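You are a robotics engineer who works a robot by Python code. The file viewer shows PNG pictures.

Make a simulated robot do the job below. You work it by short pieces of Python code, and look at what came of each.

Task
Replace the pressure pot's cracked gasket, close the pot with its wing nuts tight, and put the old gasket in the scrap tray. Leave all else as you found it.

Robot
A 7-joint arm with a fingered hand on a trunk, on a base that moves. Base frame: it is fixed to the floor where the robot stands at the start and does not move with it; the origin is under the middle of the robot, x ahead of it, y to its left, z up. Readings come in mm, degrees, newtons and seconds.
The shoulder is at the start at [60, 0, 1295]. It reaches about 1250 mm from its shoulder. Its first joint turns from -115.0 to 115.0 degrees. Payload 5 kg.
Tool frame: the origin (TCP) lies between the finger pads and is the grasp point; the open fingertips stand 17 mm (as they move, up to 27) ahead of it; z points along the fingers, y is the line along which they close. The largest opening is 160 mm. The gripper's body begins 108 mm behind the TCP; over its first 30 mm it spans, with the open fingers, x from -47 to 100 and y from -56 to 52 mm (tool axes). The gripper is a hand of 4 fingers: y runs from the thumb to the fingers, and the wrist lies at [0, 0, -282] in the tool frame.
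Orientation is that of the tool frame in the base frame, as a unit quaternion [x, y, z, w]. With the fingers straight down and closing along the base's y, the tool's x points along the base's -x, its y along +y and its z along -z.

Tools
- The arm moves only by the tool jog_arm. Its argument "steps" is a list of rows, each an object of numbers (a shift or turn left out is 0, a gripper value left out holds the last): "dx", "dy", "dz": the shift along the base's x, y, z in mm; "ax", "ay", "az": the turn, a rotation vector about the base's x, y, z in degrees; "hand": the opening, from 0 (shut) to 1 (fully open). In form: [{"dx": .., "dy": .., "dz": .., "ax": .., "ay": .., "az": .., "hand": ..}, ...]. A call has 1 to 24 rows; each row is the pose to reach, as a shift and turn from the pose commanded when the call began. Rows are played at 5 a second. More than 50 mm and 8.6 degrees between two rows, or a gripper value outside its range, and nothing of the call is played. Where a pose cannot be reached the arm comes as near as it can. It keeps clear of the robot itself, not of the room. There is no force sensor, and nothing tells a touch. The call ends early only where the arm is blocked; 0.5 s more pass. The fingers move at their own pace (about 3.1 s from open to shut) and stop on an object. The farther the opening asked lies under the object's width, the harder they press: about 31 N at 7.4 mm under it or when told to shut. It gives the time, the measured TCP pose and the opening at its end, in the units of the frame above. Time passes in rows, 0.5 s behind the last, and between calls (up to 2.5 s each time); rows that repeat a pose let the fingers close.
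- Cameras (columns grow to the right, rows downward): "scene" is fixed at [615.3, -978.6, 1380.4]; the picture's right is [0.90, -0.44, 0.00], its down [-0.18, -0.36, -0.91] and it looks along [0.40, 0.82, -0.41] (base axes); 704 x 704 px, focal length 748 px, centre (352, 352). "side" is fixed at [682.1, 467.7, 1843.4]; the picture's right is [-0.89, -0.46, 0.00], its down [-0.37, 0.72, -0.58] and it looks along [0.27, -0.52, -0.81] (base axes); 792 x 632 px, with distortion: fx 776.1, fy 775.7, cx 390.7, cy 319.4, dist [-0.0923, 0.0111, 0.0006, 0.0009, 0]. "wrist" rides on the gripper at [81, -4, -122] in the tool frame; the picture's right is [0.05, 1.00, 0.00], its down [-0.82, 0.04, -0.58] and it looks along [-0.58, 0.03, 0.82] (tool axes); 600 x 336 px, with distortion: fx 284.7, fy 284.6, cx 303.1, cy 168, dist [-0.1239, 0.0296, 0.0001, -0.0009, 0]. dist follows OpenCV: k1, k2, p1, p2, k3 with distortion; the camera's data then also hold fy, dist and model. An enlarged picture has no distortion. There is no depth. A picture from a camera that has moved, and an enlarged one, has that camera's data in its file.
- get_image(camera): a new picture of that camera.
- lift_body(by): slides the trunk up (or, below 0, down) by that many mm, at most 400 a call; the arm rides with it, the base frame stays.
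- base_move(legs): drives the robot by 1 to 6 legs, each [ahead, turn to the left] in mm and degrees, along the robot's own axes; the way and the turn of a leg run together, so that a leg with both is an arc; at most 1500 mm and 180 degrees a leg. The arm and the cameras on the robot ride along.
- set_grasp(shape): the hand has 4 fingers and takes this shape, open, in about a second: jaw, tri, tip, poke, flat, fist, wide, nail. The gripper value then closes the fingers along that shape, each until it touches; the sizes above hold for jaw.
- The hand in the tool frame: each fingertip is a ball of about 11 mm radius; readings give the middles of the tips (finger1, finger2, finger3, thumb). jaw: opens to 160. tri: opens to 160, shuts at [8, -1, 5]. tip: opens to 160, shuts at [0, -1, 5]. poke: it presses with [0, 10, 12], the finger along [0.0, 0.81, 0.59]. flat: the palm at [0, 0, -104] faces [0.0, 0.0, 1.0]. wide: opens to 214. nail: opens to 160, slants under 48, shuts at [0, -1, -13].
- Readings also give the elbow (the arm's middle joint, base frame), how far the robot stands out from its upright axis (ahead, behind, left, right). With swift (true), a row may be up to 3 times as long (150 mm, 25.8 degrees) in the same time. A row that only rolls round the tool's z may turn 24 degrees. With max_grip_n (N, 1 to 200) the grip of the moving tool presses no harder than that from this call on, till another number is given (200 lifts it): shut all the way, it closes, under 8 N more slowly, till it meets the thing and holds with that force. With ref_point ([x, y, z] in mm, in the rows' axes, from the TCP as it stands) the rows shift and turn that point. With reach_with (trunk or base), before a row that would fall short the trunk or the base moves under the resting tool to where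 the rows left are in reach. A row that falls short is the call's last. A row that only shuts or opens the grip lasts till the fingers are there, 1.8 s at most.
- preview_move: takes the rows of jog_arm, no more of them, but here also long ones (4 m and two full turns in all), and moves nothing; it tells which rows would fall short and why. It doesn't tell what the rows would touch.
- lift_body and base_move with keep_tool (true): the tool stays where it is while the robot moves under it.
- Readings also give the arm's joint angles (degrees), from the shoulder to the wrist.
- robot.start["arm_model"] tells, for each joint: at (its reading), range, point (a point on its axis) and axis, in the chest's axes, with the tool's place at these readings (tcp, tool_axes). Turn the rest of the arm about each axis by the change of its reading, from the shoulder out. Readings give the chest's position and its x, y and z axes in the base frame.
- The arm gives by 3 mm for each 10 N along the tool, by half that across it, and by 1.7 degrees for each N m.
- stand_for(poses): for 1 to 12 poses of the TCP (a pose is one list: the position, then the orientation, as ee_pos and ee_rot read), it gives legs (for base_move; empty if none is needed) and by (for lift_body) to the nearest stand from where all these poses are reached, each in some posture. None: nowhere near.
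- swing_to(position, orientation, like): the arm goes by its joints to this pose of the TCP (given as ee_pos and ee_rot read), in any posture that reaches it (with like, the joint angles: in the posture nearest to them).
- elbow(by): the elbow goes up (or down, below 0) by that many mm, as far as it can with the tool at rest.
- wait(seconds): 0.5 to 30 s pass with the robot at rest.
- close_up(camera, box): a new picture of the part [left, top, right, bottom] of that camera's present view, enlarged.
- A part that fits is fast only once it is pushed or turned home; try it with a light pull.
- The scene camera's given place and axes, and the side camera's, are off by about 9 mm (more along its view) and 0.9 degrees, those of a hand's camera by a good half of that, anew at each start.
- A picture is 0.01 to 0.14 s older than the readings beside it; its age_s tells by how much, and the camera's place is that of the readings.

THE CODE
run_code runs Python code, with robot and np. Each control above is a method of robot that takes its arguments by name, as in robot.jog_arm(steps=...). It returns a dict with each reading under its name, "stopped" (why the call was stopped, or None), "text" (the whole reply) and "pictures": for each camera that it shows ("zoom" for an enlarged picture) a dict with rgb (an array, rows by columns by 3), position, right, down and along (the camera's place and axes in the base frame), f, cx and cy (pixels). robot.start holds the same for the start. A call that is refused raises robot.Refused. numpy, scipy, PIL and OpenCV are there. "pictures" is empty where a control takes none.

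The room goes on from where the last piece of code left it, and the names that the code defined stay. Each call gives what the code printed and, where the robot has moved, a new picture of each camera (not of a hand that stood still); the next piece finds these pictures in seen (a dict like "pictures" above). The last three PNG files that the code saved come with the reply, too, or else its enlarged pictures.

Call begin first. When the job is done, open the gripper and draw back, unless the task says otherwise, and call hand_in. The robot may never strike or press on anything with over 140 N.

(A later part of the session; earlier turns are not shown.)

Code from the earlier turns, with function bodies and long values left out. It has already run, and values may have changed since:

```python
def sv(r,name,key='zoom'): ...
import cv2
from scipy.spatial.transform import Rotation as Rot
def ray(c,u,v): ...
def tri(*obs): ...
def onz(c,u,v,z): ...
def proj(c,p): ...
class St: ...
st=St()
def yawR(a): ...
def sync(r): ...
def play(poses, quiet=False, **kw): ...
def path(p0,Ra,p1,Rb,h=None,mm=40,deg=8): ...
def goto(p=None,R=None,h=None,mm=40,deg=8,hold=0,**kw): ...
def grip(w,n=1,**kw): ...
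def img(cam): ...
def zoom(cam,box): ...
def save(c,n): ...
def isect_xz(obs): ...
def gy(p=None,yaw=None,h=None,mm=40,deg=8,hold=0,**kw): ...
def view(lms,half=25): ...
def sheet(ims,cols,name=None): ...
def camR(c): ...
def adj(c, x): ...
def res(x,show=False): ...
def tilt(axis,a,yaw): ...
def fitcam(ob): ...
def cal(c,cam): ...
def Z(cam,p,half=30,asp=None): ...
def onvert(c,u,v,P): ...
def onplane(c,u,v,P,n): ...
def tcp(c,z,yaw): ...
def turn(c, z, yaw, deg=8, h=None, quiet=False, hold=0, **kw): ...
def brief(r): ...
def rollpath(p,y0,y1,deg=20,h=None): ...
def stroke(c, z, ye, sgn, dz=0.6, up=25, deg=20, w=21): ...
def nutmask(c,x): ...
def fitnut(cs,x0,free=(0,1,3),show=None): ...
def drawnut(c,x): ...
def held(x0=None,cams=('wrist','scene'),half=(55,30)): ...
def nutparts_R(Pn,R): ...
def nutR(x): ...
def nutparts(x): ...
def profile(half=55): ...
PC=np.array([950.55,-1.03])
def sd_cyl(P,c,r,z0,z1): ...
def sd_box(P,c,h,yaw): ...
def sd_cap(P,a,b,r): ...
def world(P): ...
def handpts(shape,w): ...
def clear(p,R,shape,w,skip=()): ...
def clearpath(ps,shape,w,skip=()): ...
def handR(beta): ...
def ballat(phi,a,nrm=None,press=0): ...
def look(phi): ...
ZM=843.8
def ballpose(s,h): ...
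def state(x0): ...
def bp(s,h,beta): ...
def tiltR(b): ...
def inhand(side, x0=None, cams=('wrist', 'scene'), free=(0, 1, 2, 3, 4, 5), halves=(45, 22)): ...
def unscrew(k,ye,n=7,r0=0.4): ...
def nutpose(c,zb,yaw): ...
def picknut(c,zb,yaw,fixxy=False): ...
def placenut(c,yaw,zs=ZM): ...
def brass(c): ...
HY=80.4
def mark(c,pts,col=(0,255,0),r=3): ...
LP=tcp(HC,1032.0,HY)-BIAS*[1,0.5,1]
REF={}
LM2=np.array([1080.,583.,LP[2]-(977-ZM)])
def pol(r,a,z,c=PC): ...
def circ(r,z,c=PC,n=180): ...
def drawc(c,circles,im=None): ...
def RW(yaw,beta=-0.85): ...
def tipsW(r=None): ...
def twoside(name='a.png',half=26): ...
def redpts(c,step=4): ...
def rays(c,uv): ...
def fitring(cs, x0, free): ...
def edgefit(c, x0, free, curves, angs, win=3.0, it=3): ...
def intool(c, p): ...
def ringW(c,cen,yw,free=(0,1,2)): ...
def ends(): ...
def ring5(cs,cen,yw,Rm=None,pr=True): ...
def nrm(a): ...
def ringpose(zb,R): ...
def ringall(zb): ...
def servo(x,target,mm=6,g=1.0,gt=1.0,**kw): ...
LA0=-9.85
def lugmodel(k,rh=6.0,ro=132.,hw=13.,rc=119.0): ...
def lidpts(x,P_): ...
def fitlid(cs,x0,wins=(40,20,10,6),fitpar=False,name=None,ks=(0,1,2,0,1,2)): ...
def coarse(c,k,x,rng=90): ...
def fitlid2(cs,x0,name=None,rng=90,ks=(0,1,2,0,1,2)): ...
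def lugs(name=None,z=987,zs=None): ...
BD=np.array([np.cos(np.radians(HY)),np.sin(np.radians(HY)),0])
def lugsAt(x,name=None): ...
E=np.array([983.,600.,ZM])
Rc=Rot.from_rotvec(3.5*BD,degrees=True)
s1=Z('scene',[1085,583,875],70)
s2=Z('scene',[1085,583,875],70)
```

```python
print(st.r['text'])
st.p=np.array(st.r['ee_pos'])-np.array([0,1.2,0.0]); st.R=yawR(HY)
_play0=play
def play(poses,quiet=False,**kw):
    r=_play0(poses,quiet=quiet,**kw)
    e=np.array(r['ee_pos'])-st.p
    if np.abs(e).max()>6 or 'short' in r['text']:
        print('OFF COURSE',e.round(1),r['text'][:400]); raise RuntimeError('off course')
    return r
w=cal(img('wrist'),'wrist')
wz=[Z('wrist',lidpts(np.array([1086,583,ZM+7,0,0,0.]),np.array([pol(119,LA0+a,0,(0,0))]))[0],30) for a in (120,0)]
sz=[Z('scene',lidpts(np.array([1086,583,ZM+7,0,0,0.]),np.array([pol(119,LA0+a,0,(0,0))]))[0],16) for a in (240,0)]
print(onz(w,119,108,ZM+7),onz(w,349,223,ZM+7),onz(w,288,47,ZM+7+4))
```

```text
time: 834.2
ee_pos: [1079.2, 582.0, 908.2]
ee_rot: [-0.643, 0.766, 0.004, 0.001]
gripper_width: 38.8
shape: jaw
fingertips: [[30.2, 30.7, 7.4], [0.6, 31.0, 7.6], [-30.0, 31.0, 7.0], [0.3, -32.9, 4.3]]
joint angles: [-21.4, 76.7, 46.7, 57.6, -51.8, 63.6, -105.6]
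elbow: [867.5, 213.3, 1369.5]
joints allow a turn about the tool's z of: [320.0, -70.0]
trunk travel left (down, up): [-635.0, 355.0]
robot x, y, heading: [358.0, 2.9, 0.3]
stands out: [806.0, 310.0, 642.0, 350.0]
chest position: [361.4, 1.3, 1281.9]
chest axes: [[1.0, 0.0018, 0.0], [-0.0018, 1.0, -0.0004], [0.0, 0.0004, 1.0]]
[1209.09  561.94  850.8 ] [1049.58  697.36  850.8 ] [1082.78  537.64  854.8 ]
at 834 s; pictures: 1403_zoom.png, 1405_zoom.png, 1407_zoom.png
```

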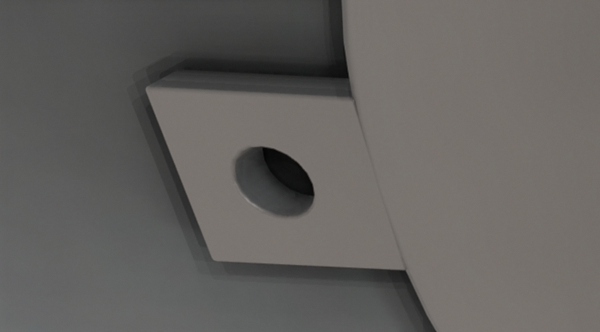

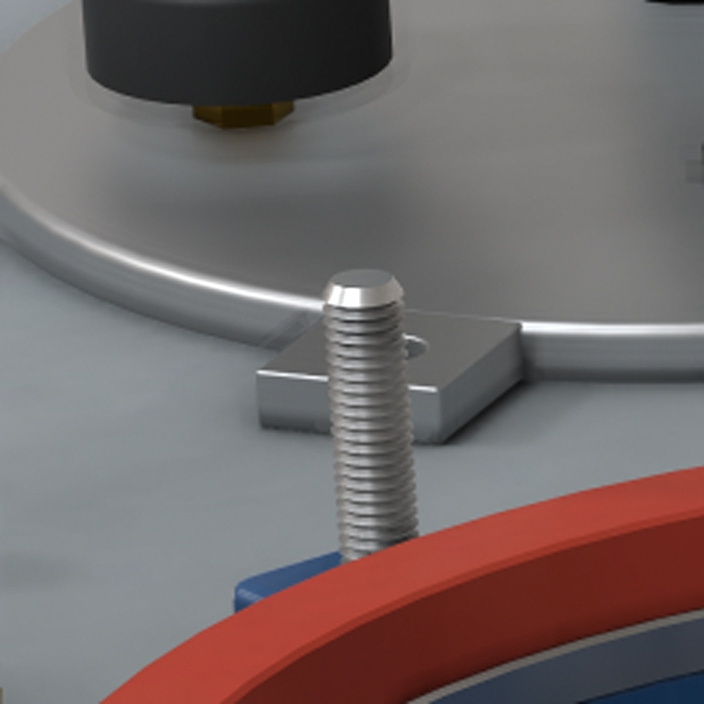

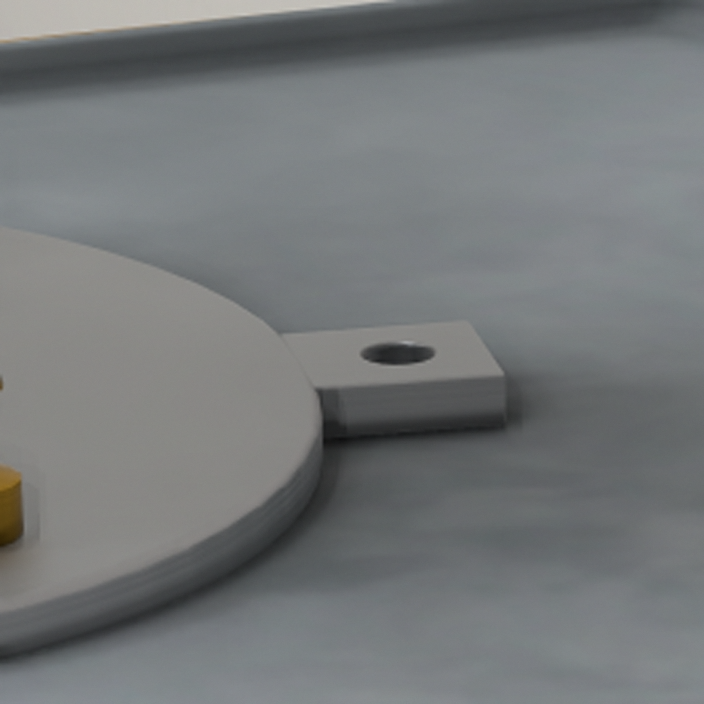

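```python
LM3=np.array([1088.9,581.5,LM2[2]+2.5])
gy([LM3[0],LM3[1],908],mm=5,quiet=True)
gy(LM3,mm=4,hold=1)
w0=cal(img('wrist'),'wrist')
a=nrm(w0['rgb']).mean(2); b=nrm(REF['w_open']['rgb']).mean(2)
grip(20,n=2,quiet=True)
grip(0,n=4,max_grip_n=12); print(st.r['fingertips'])
grip(0,n=3,max_grip_n=200); print(st.r['fingertips'])
w1=img('wrist')
gy(LM3+[0,0,14],mm=3,hold=1); print(st.r['fingertips'])
w2=img('wrist'); s1=Z('scene',[1088,583,880],70)
r=robot.wait(seconds=8); print(r['gripper_width'],r['fingertips'])
w3=img('wrist'); s2=Z('scene',[1088,583,880],70)
sheet([np.stack([a,b,b],-1).clip(0,255).astype(np.uint8),w1['rgb'],w2['rgb'],w3['rgb']],2,'a.png')
sheet([s1['rgb'],s2['rgb']],2,'b.png')
```

```text
t 835.7 cmd [1088.9  581.5  900.7] yaw 80.4 dp [ 1.4  0.1 -1.3] dr [ 0.4  0.2 -0.1] w 38.8 J7 -107.1 f2 [0.6, 31.0, 7.6] th [0.3, -32.9, 4.3] 
t 839.3 cmd [1088.9  581.5  900.7] yaw 80.4 dp [ 1.7  1.3 -2.2] dr [ 0.4  0.2 -0.1] w 8.4 J7 -107.1 f2 [0.1, 14.7, 6.5] th [-0.4, -16.8, 4.9] 
[[29.5, 13.4, 6.2], [0.1, 14.7, 6.5], [-29.8, 14.2, 6.2], [-0.4, -16.8, 4.9]]
t 840.9 cmd [1088.9  581.5  900.7] yaw 80.4 dp [ 1.5  1.4 -2.1] dr [ 0.4  0.3 -0.1] w 8.0 J7 -107.1 f2 [0.1, 13.5, 5.3] th [0.2, -14.7, 2.5] 
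[[29.5, 13.4, 6.2], [0.1, 13.5, 5.3], [-29.8, 14.2, 6.2], [0.2, -14.7, 2.5]]
t 843.1 cmd [1088.9  581.5  914.7] yaw 80.4 dp [ 0.9  0.2 -1.2] dr [ 0.4  0.2 -0.1] w 7.9 J7 -107.0 f2 [0.1, 13.5, 5.3] th [0.2, -14.7, 2.5] 
[[30.4, 12.9, 6.0], [0.1, 13.5, 5.3], [-29.8, 14.2, 6.2], [0.2, -14.7, 2.5]]
7.7 [[30.4, 12.9, 6.0], [0.1, 13.5, 5.3], [-29.8, 14.2, 6.2], [0.2, -14.7, 2.5]]
at 851 s; pictures: scene, wrist, side, a.png, b.png
```

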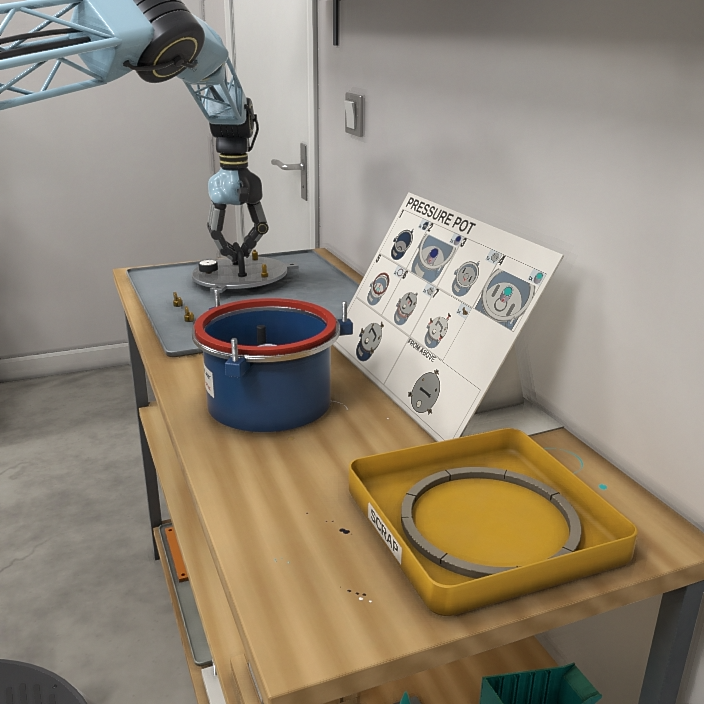

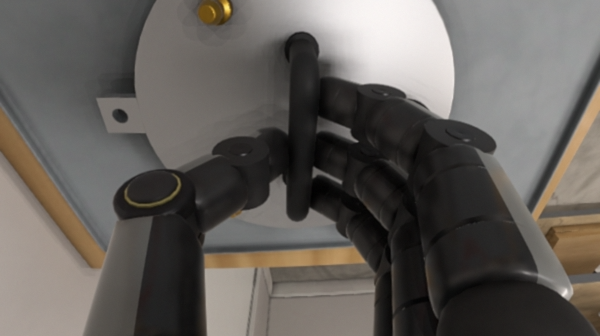

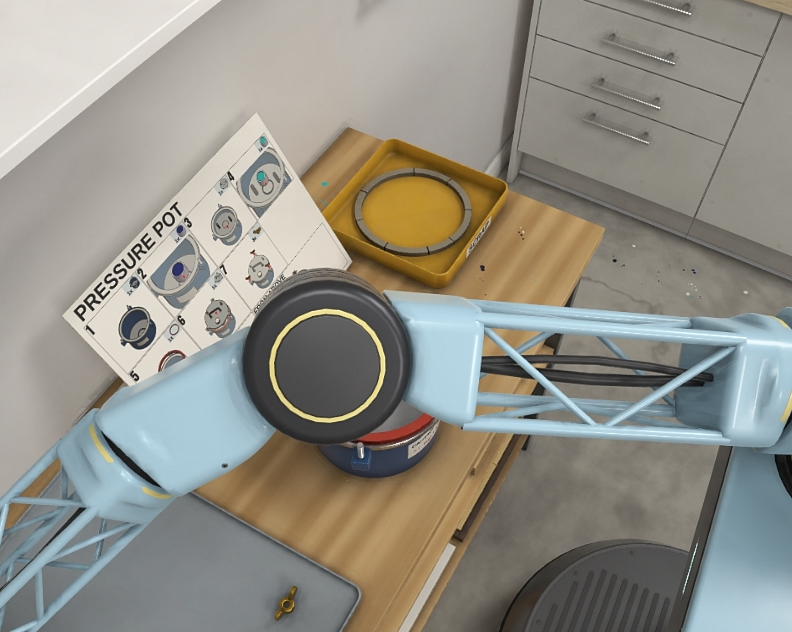

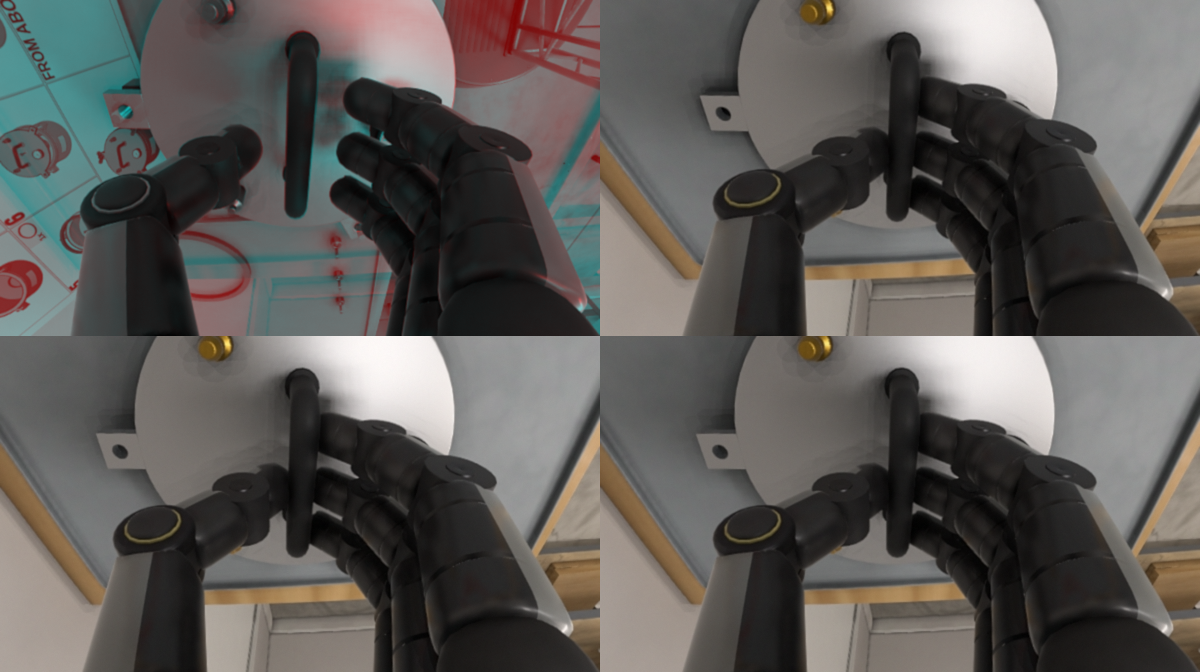

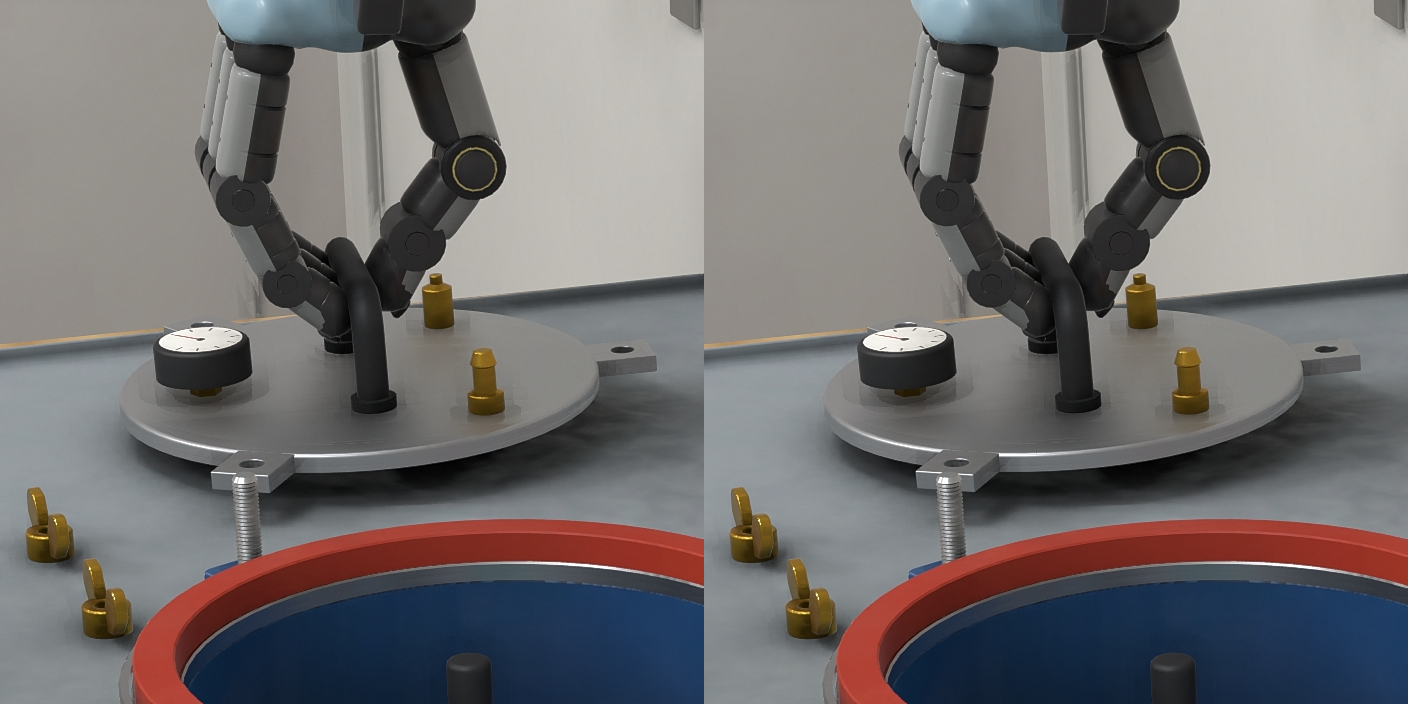

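```python
st.p=st.p+np.array([0.7,0,-1.6])
gy(LM3+[0,0,70],mm=12,quiet=True)
gy([985,300,1078],mm=18,quiet=True)
gy([LP[0],LP[1]+25,1078],mm=18,quiet=True)
gy([LP[0],LP[1],1078],mm=9)
x0=np.array([PC[0]+1,PC[1],1030,0,-2,0])
cs=lugsAt(x0); xl=fitlid2(cs,x0,name='a.png',rng=100)
```

```text
t 861.8 cmd [ 949.4   -1.2 1078. ] yaw 80.4 dp [-0.4  0.7  2.1] dr [-0.1  0.1 -0.1] w 0.0 J7 -127.9 f2 [0.3, 5.8, 4.8] th [-0.3, -5.3, 1.6] 
coarse res [22.0, 1.0, 0.0, -0.0, -10.0, -0.0, -0.0, -4.0, 29.0, 38.0, -24.0, 1.0] [np.float64(0.41), np.float64(0.62), np.float64(0.42), np.float64(0.91), np.float64(0.26), np.float64(0.29)]
lid [ 954.23   -2.77 1030.85   -5.66   -4.9    -5.19]  med px 1.4 137 | holes-studs [[14.6, 1.0, 1016.6], [-4.4, 5.4, 1032.6], [0.9, -11.6, 1043.3]]
at 862 s; pictures: scene, wrist, side, a.png
```

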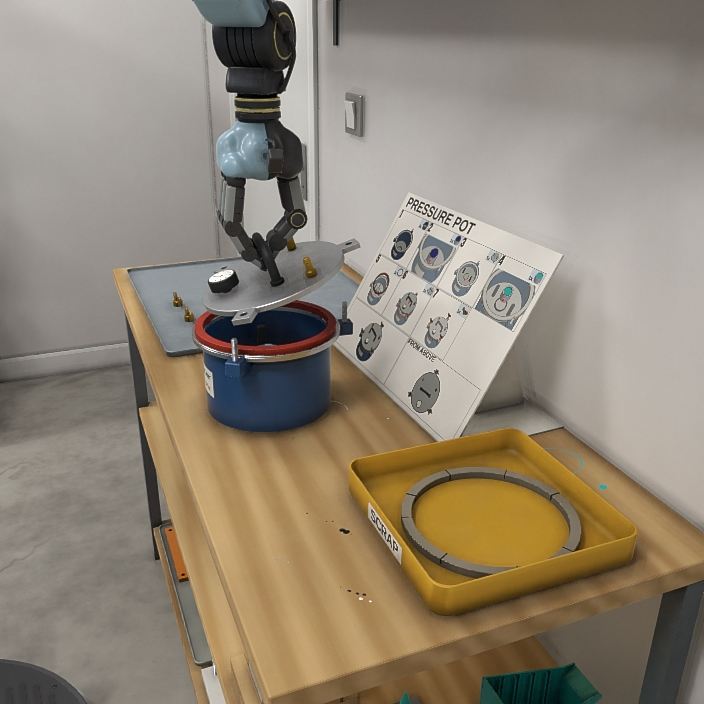

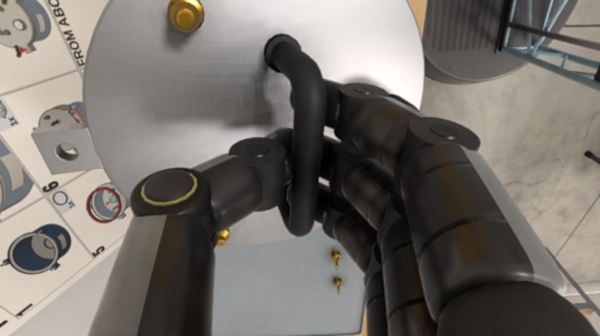

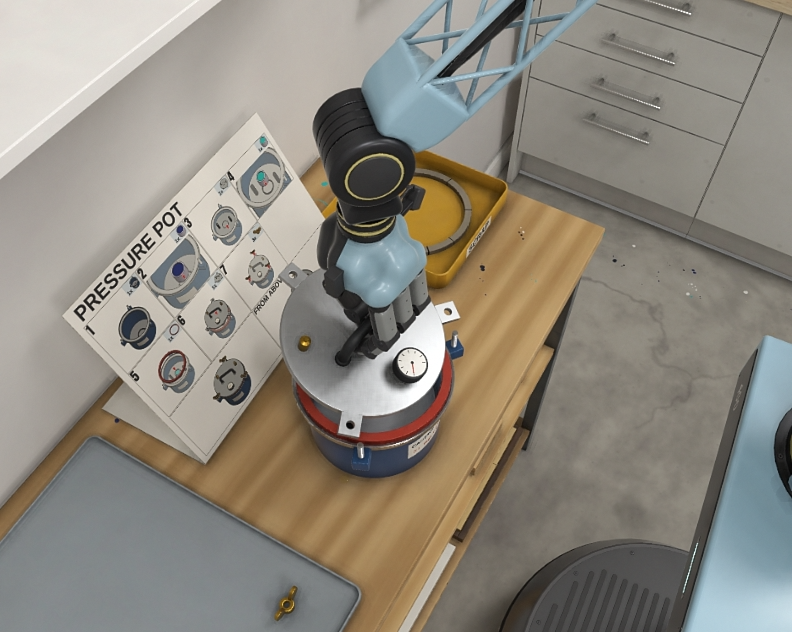

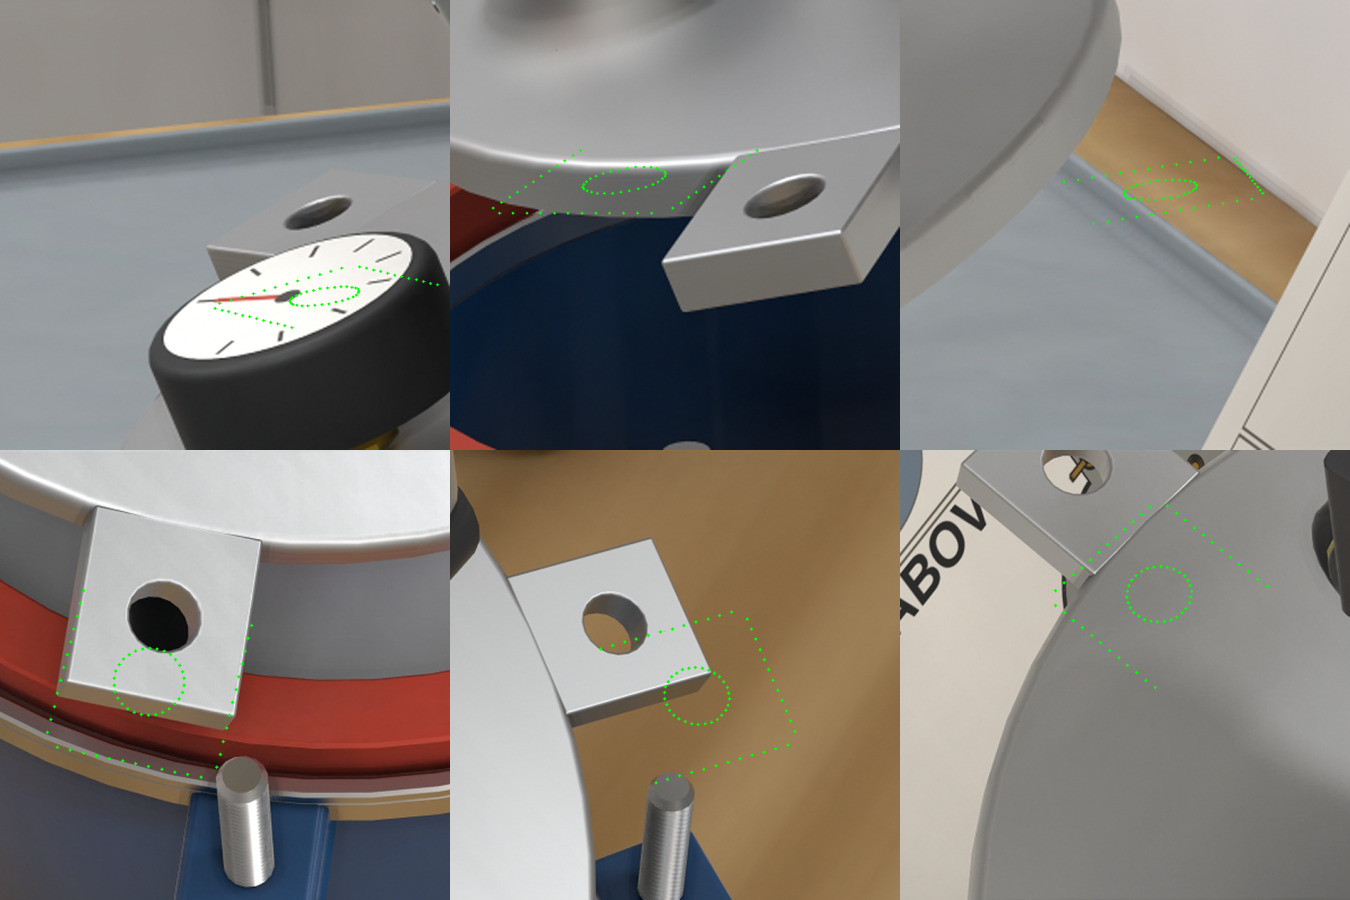

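```python
gy([LP[0],LP[1],1086],mm=5,quiet=True)
gy([LP[0],LP[1]+25,1086],mm=10,quiet=True)
gy([985,300,1080],mm=22,quiet=True)
gy([1075,585,950],mm=20,hold=1); print(st.r['fingertips'])
s1=Z('scene',[1080,583,905],75); w1=img('wrist')
grip(4,n=4); print(st.r['fingertips'])
r=robot.wait(seconds=2); print(r['gripper_width'],r['fingertips'])
s2=Z('scene',[1080,583,905],75); w2=img('wrist')
sheet([s1['rgb'],s2['rgb']],2,'b.png'); sheet([w1['rgb'],w2['rgb']],2,'a.png')
```

```text
t 870.7 cmd [1075.  585.  950.] yaw 80.4 dp [-0.9  1.6  0.2] dr [ 0.3  0.2 -0.2] w 0.0 J7 -105.4 f2 [0.3, 5.8, 4.8] th [-0.3, -5.3, 1.6] 
[[30.0, 3.8, 4.2], [0.3, 5.8, 4.8], [-30.0, 3.8, 4.0], [-0.3, -5.3, 1.6]]
t 872.8 cmd [1075.  585.  950.] yaw 80.4 dp [-0.6  1.6  0.2] dr [ 0.3 -0.  -0.2] w 3.5 J7 -105.3 f2 [0.0, 11.5, 5.9] th [-0.4, -11.6, 2.5] 
[[29.8, 10.8, 6.2], [0.0, 11.5, 5.9], [-30.4, 11.1, 5.9], [-0.4, -11.6, 2.5]]
3.9 [[30.4, 11.9, 6.9], [0.0, 11.5, 5.9], [-29.9, 11.9, 5.6], [-0.1, -14.0, 4.4]]
at 875 s; pictures: scene, wrist, side, b.png, a.png
```

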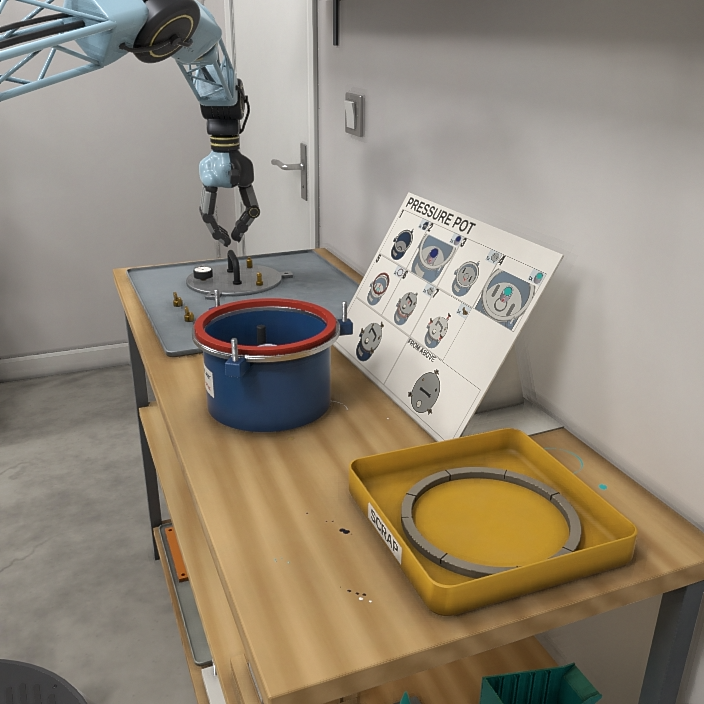

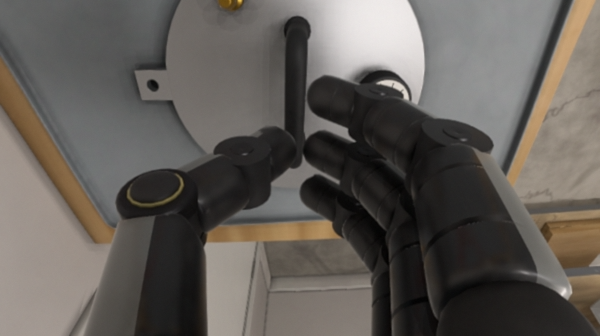

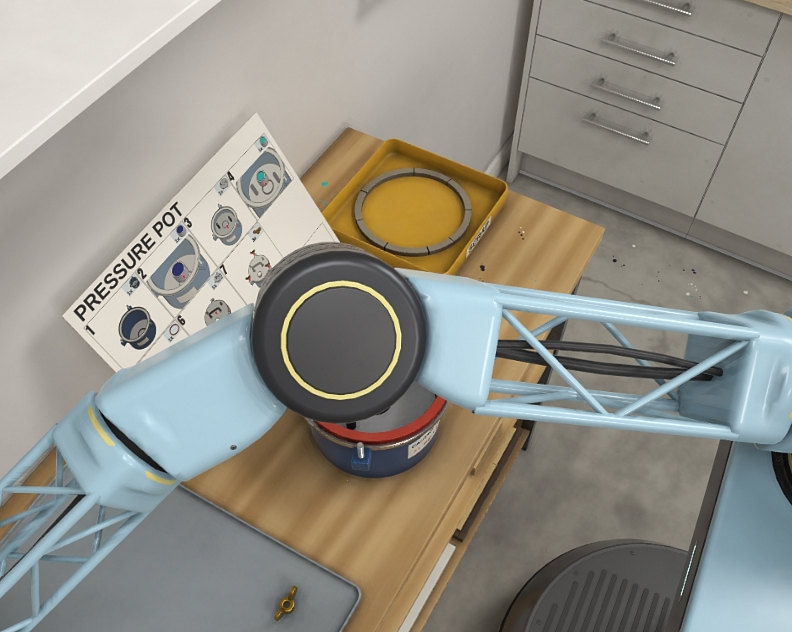

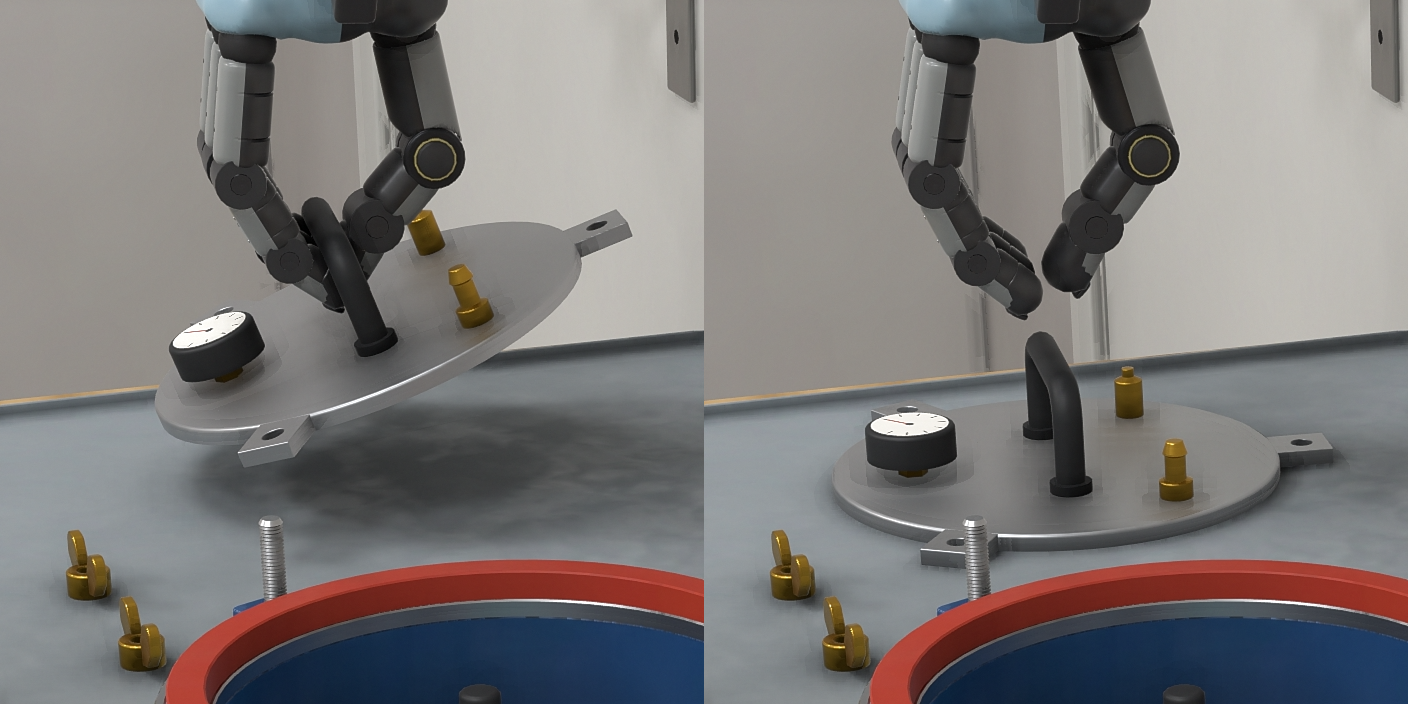

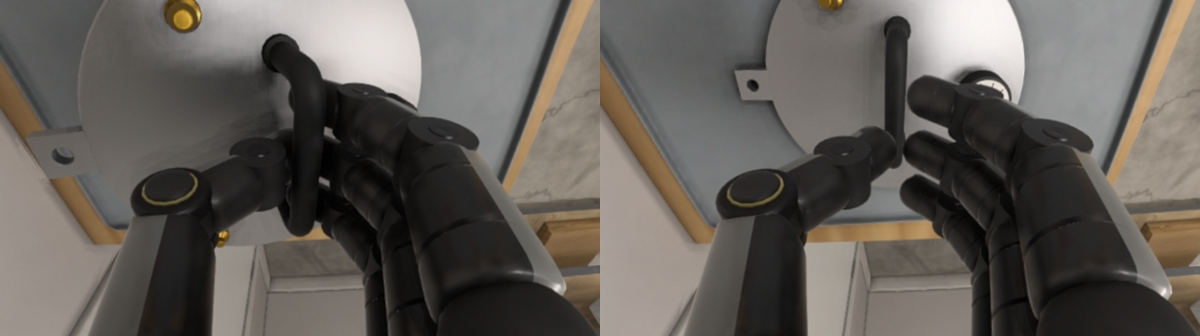

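```python
grip(40,n=3,quiet=True)
gy([1076,585,925],mm=10,hold=1)
w=cal(img('wrist'),'wrist'); save(cv2.resize(w['rgb'],None,fx=2.5,fy=2.5,interpolation=cv2.INTER_CUBIC),'a.png')
x0=np.array([1076,583,ZM+7,0,0,0.])
hs=lidpts(x0,np.array([pol(119,LA0+a,0,(0,0)) for a in (120,240,0)]))
cs=[Z('wrist',hs[0],30),Z('wrist',hs[2],30),Z('scene',hs[1],18),Z('scene',hs[2],18)]
for c in cs: c['rgb']=np.ascontiguousarray(c['rgb'])
xm=fitlid2(cs,x0,name='b.png',rng=100,ks=(0,2,1,2))
g=Z('scene',[1010,592,870],20); save(g,'c.png')
```

```text
t 877.5 cmd [1076.  585.  925.] yaw 80.4 dp [0.  2.6 0.4] dr [ 0.3 -0.  -0.2] w 40.1 J7 -105.5 f2 [-0.2, 29.8, 6.5] th [0.0, -31.9, 4.1] 
coarse res [-31.0, 0.0, -0.0, -0.0, 1.0, -0.0, -2.0, 0.0] [np.float64(0.41), np.float64(1.95), np.float64(1.19), np.float64(1.43)]
lid [1077.39  582.83  847.07   -4.97   -1.61    0.89]  med px 1.1 209 | holes-studs [[125.3, 583.0, 836.3], [128.1, 582.7, 852.9], [127.1, 585.9, 852.0]]
at 878 s; pictures: scene, wrist, side, a.png, b.png, c.png
```

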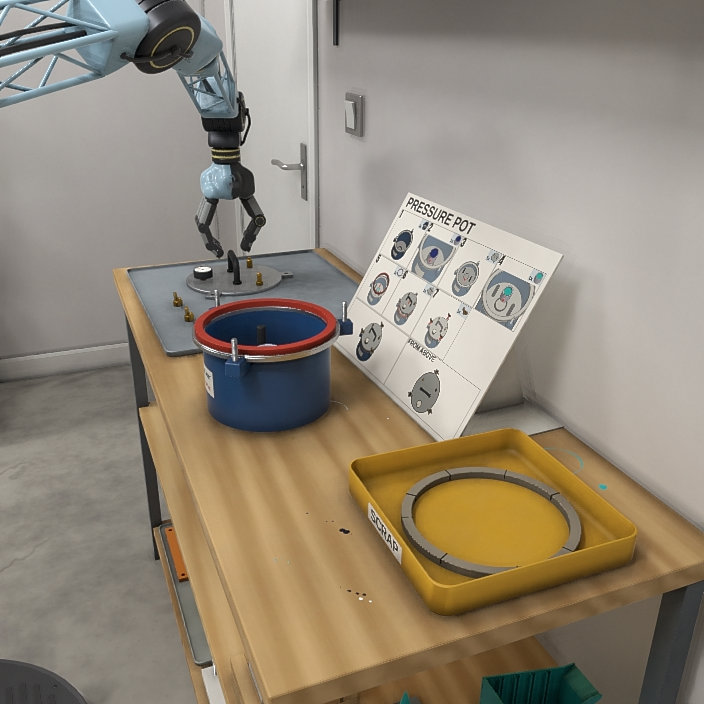

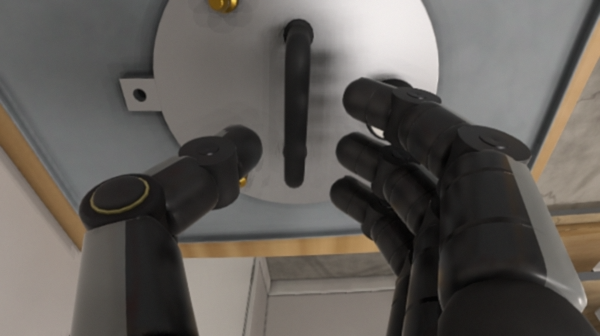

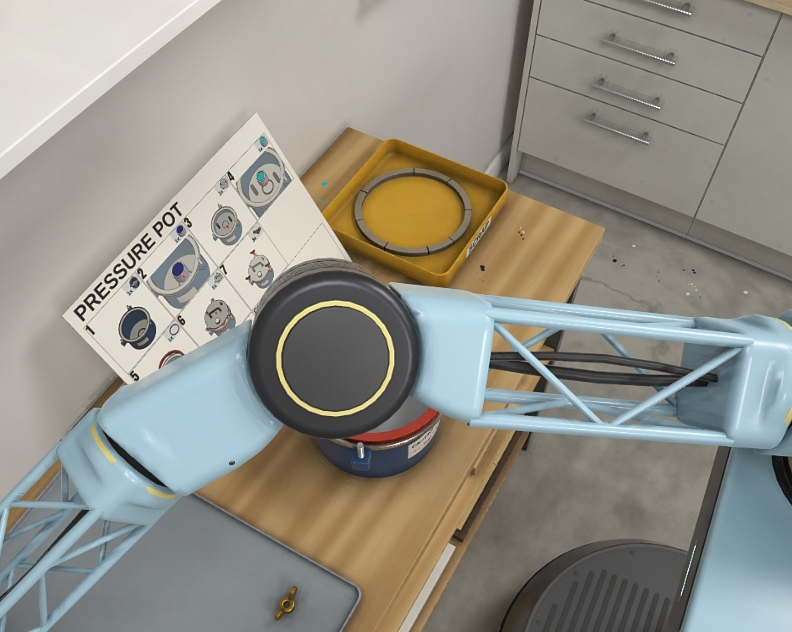

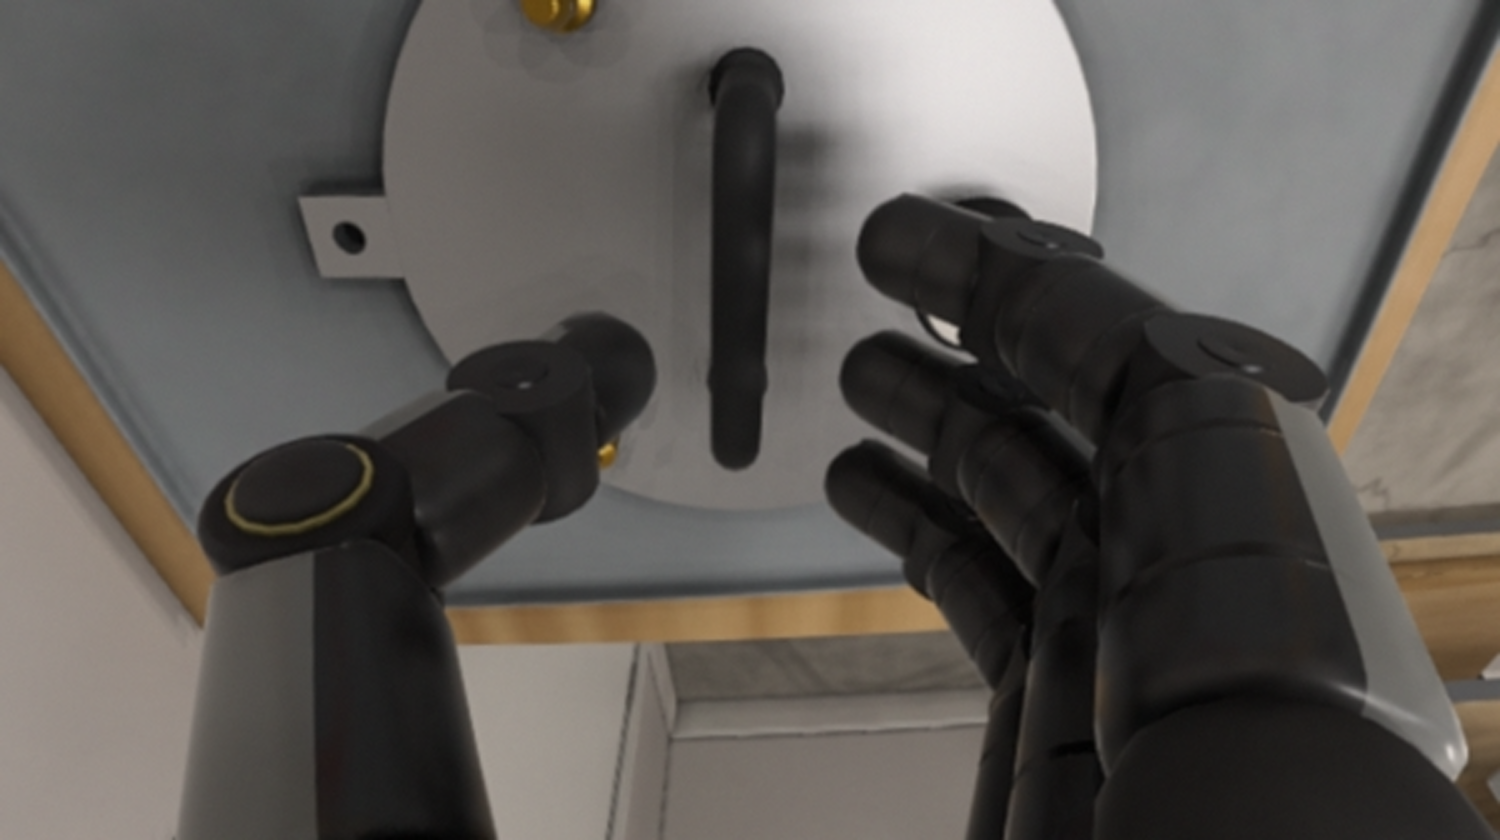

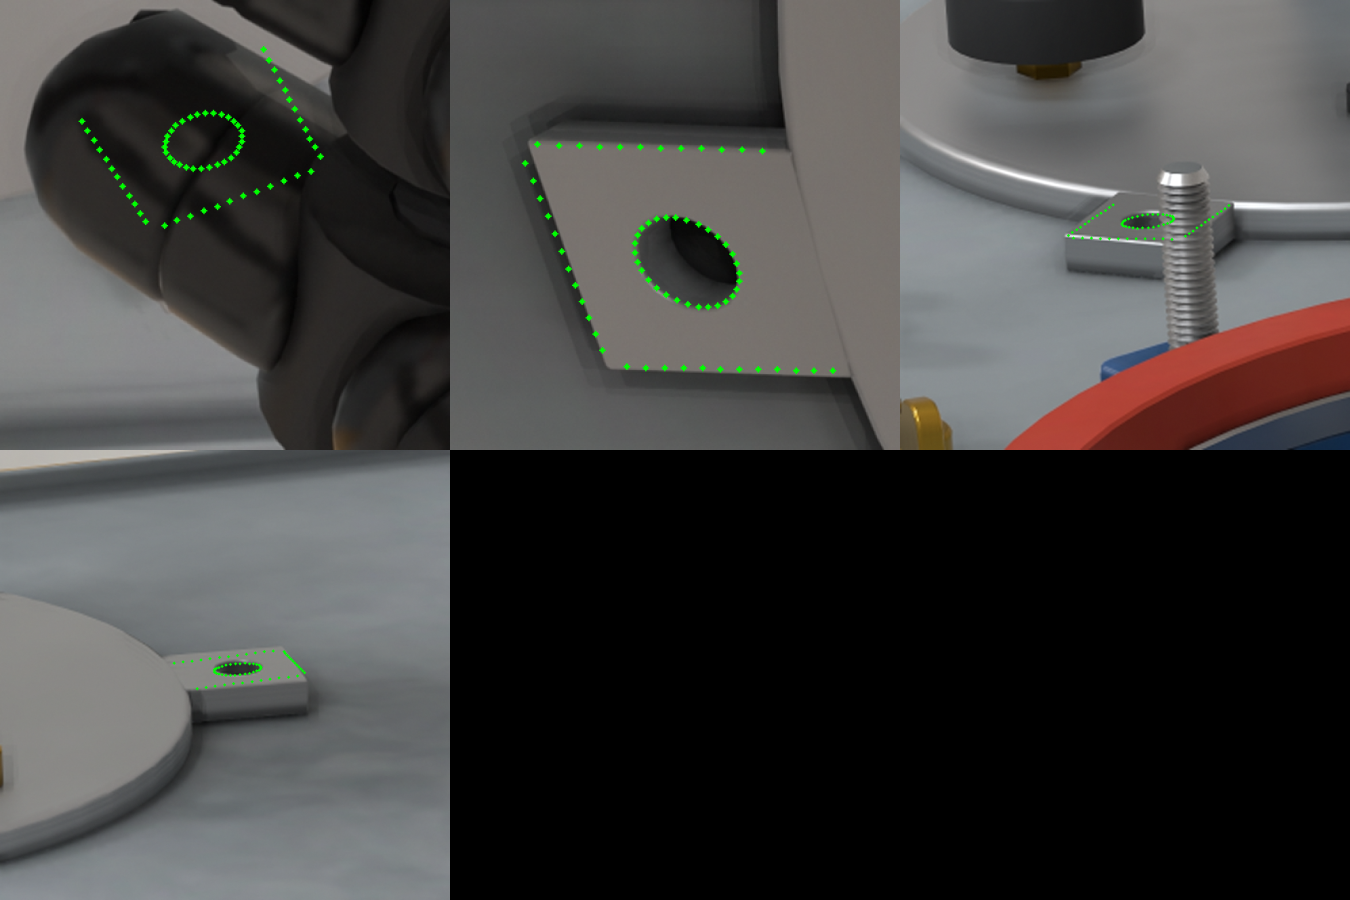

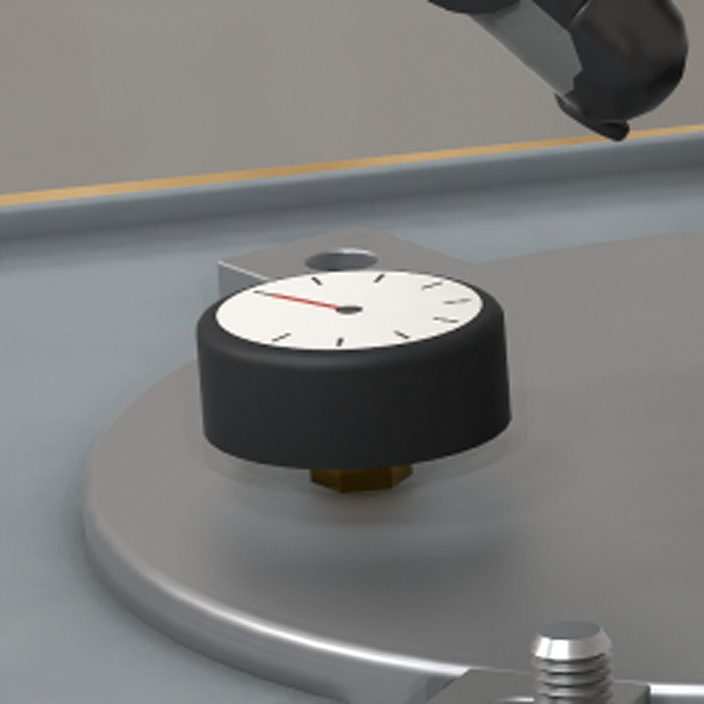

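```python
HY2=81.2; LM4=np.array([1076.3,581.6,898.6])
gy(LM4,HY2,mm=6,hold=1)
w0=cal(img('wrist'),'wrist'); a=nrm(w0['rgb']).mean(2); b=nrm(REF['w_open']['rgb']).mean(2)
grip(20,n=2,quiet=True)
grip(1.0,n=5,max_grip_n=200); print(st.r['fingertips'])
w1=img('wrist')
gy(LM4+[0,0,14],mm=3,hold=1); print(st.r['fingertips'])
w2=img('wrist')
for q in ([1110,420,914],[1076,582,914],[1110,420,922],[1076,582,912.6]):
    gy(q,mm=18); print(st.r['fingertips'])
    if st.r['gripper_width']<0.5: break
w3=img('wrist'); s2=Z('scene',[1080,583,880],70)
sheet([np.stack([a,b,b],-1).clip(0,255).astype(np.uint8),w1['rgb'],w2['rgb'],w3['rgb']],2,'a.png'); save(s2,'b.png')
```

```text
t 878.9 cmd [1076.3  581.6  898.6] yaw 81.2 dp [1.3 1.6 1.5] dr [0.1 0.1 0. ] w 40.1 J7 -106.5 f2 [-0.2, 29.8, 6.5] th [0.0, -31.9, 4.1] 
t 883.2 cmd [1076.3  581.6  898.6] yaw 81.2 dp [ 1.8  0.2 -3.8] dr [0.1 0.2 0. ] w 3.4 J7 -106.7 f2 [0.1, 8.1, 4.9] th [-0.1, -8.0, 1.3] 
[[29.4, 8.9, 5.0], [0.1, 8.1, 4.9], [-29.6, 8.3, 4.9], [-0.1, -8.0, 1.3]]
t 885.0 cmd [1076.3  581.6  912.6] yaw 81.2 dp [1.2 1.7 0.4] dr [0.  0.2 0. ] w 0.6 J7 -106.7 f2 [0.0, 4.8, 3.6] th [0.1, -5.9, 0.9] 
[[30.1, 6.1, 4.1], [0.0, 4.8, 3.6], [-29.4, 5.2, 4.3], [0.1, -5.9, 0.9]]
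t 887.7 cmd [1110.  420.  914.] yaw 81.2 dp [ 1.9  1.5 -0.7] dr [0.2 0.1 0. ] w 0.2 J7 -110.6 f2 [0.0, 6.1, 3.5] th [0.1, -5.9, 0.9] 
[[30.8, 5.0, 4.5], [0.0, 6.1, 3.5], [-29.4, 5.2, 4.3], [0.1, -5.9, 0.9]]
at 888 s; pictures: scene, wrist, side, a.png, b.png
```

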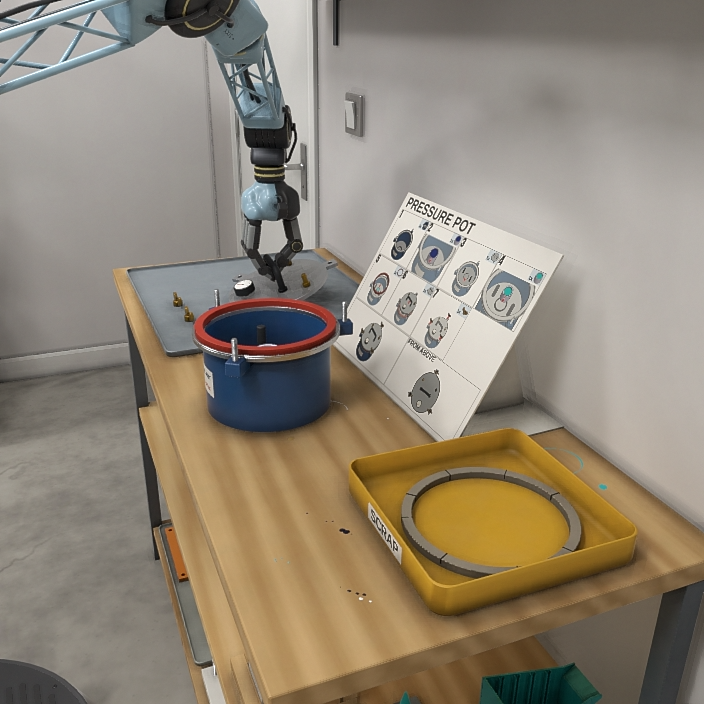

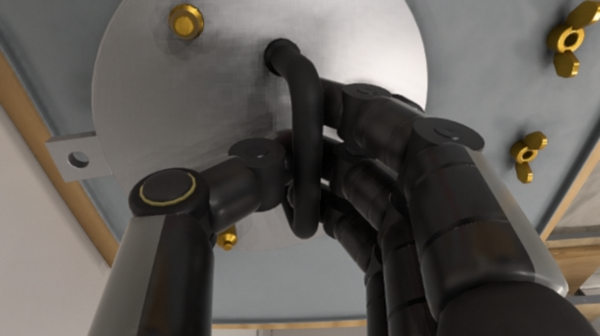

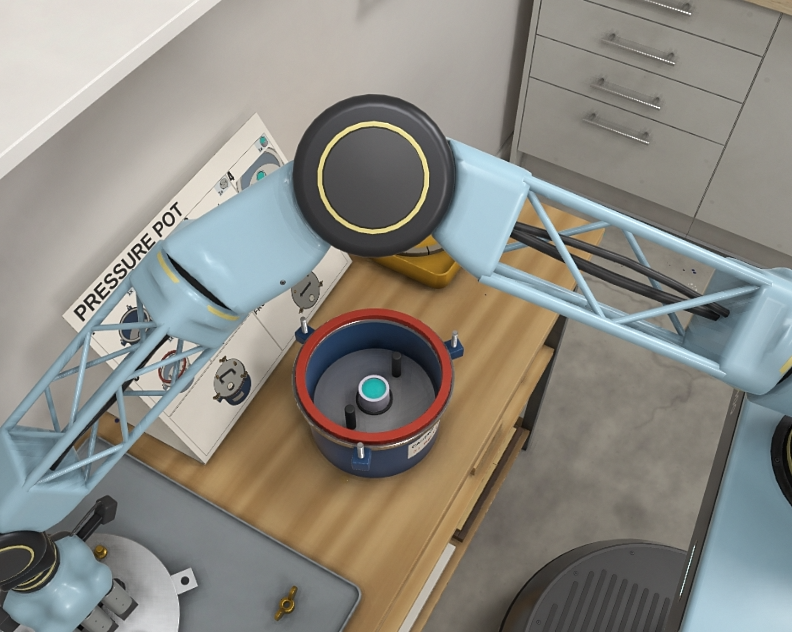

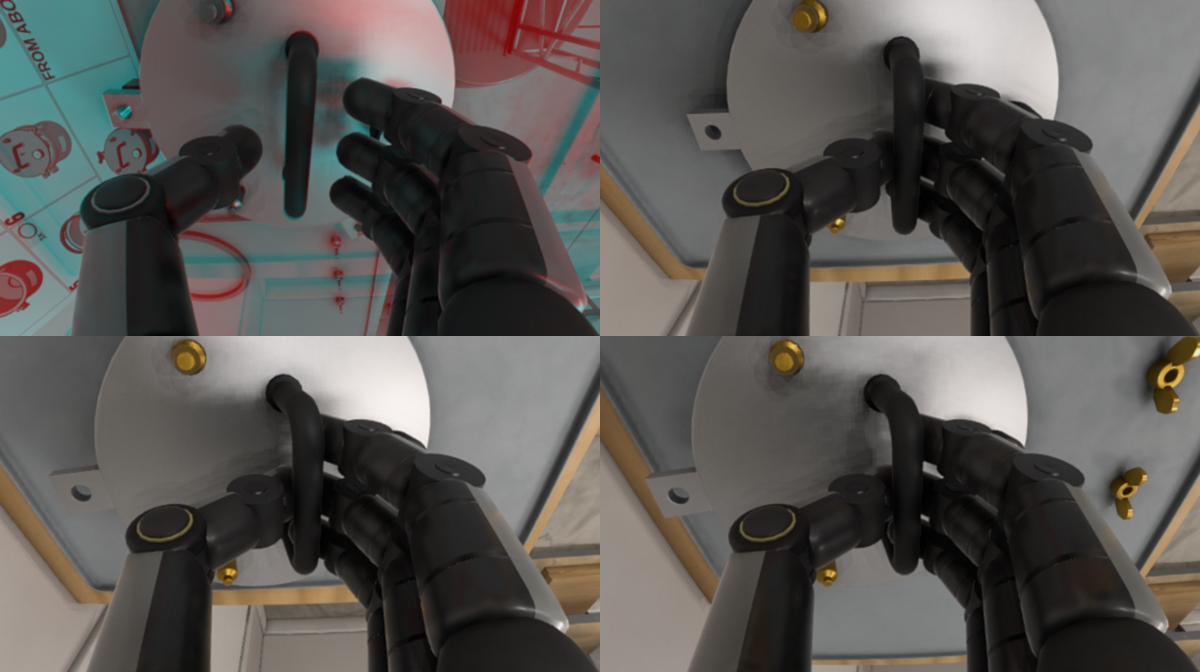

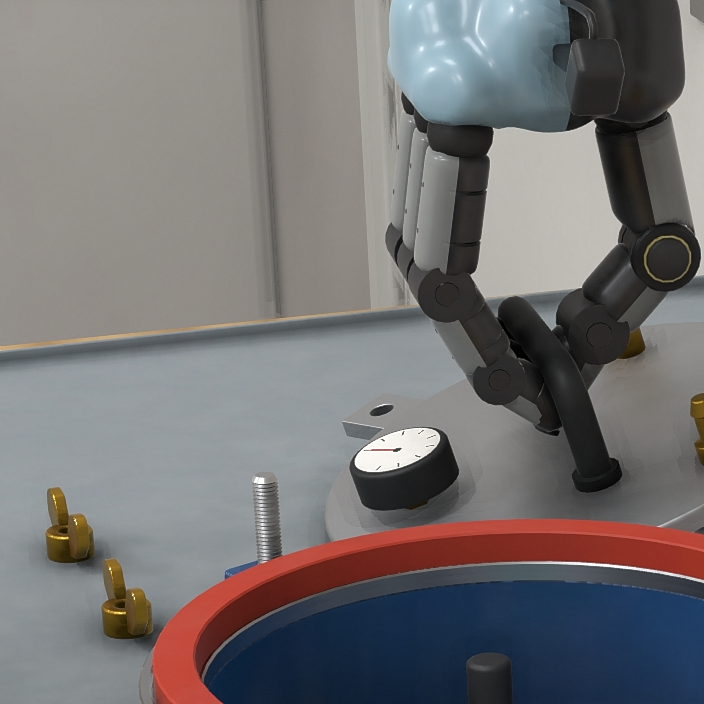

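```python
gy(st.p+[5,-1,-12],mm=2,quiet=True)
s1=Z('scene',[1115,420,880],75); w1=img('wrist')
grip(1.0,n=2,max_grip_n=12)
gy(st.p+[5,-1,-10],mm=1.5,hold=1); print(st.r['fingertips'])
s2=Z('scene',[1115,420,880],75); w2=img('wrist')
sheet([s1['rgb'],s2['rgb']],2,'b.png'); sheet([w1['rgb'],w2['rgb']],2,'a.png')
```

```text
t 890.2 cmd [1115.  419.  902.] yaw 81.2 dp [0.5 1.3 0.5] dr [0.  0.2 0. ] w 0.2 J7 -111.0 f2 [0.8, 5.7, 5.6] th [-0.9, -6.3, 3.2] 
t 892.5 cmd [1120.  418.  892.] yaw 81.2 dp [0.3 1.7 0.4] dr [-0.1  0.2  0. ] w 0.2 J7 -111.6 f2 [0.8, 5.7, 5.6] th [0.2, -10.2, 3.5] 
[[30.0, 6.9, 5.6], [0.8, 5.7, 5.6], [-30.2, 5.9, 5.4], [0.2, -10.2, 3.5]]
at 892 s; pictures: scene, wrist, side, b.png, a.png
```

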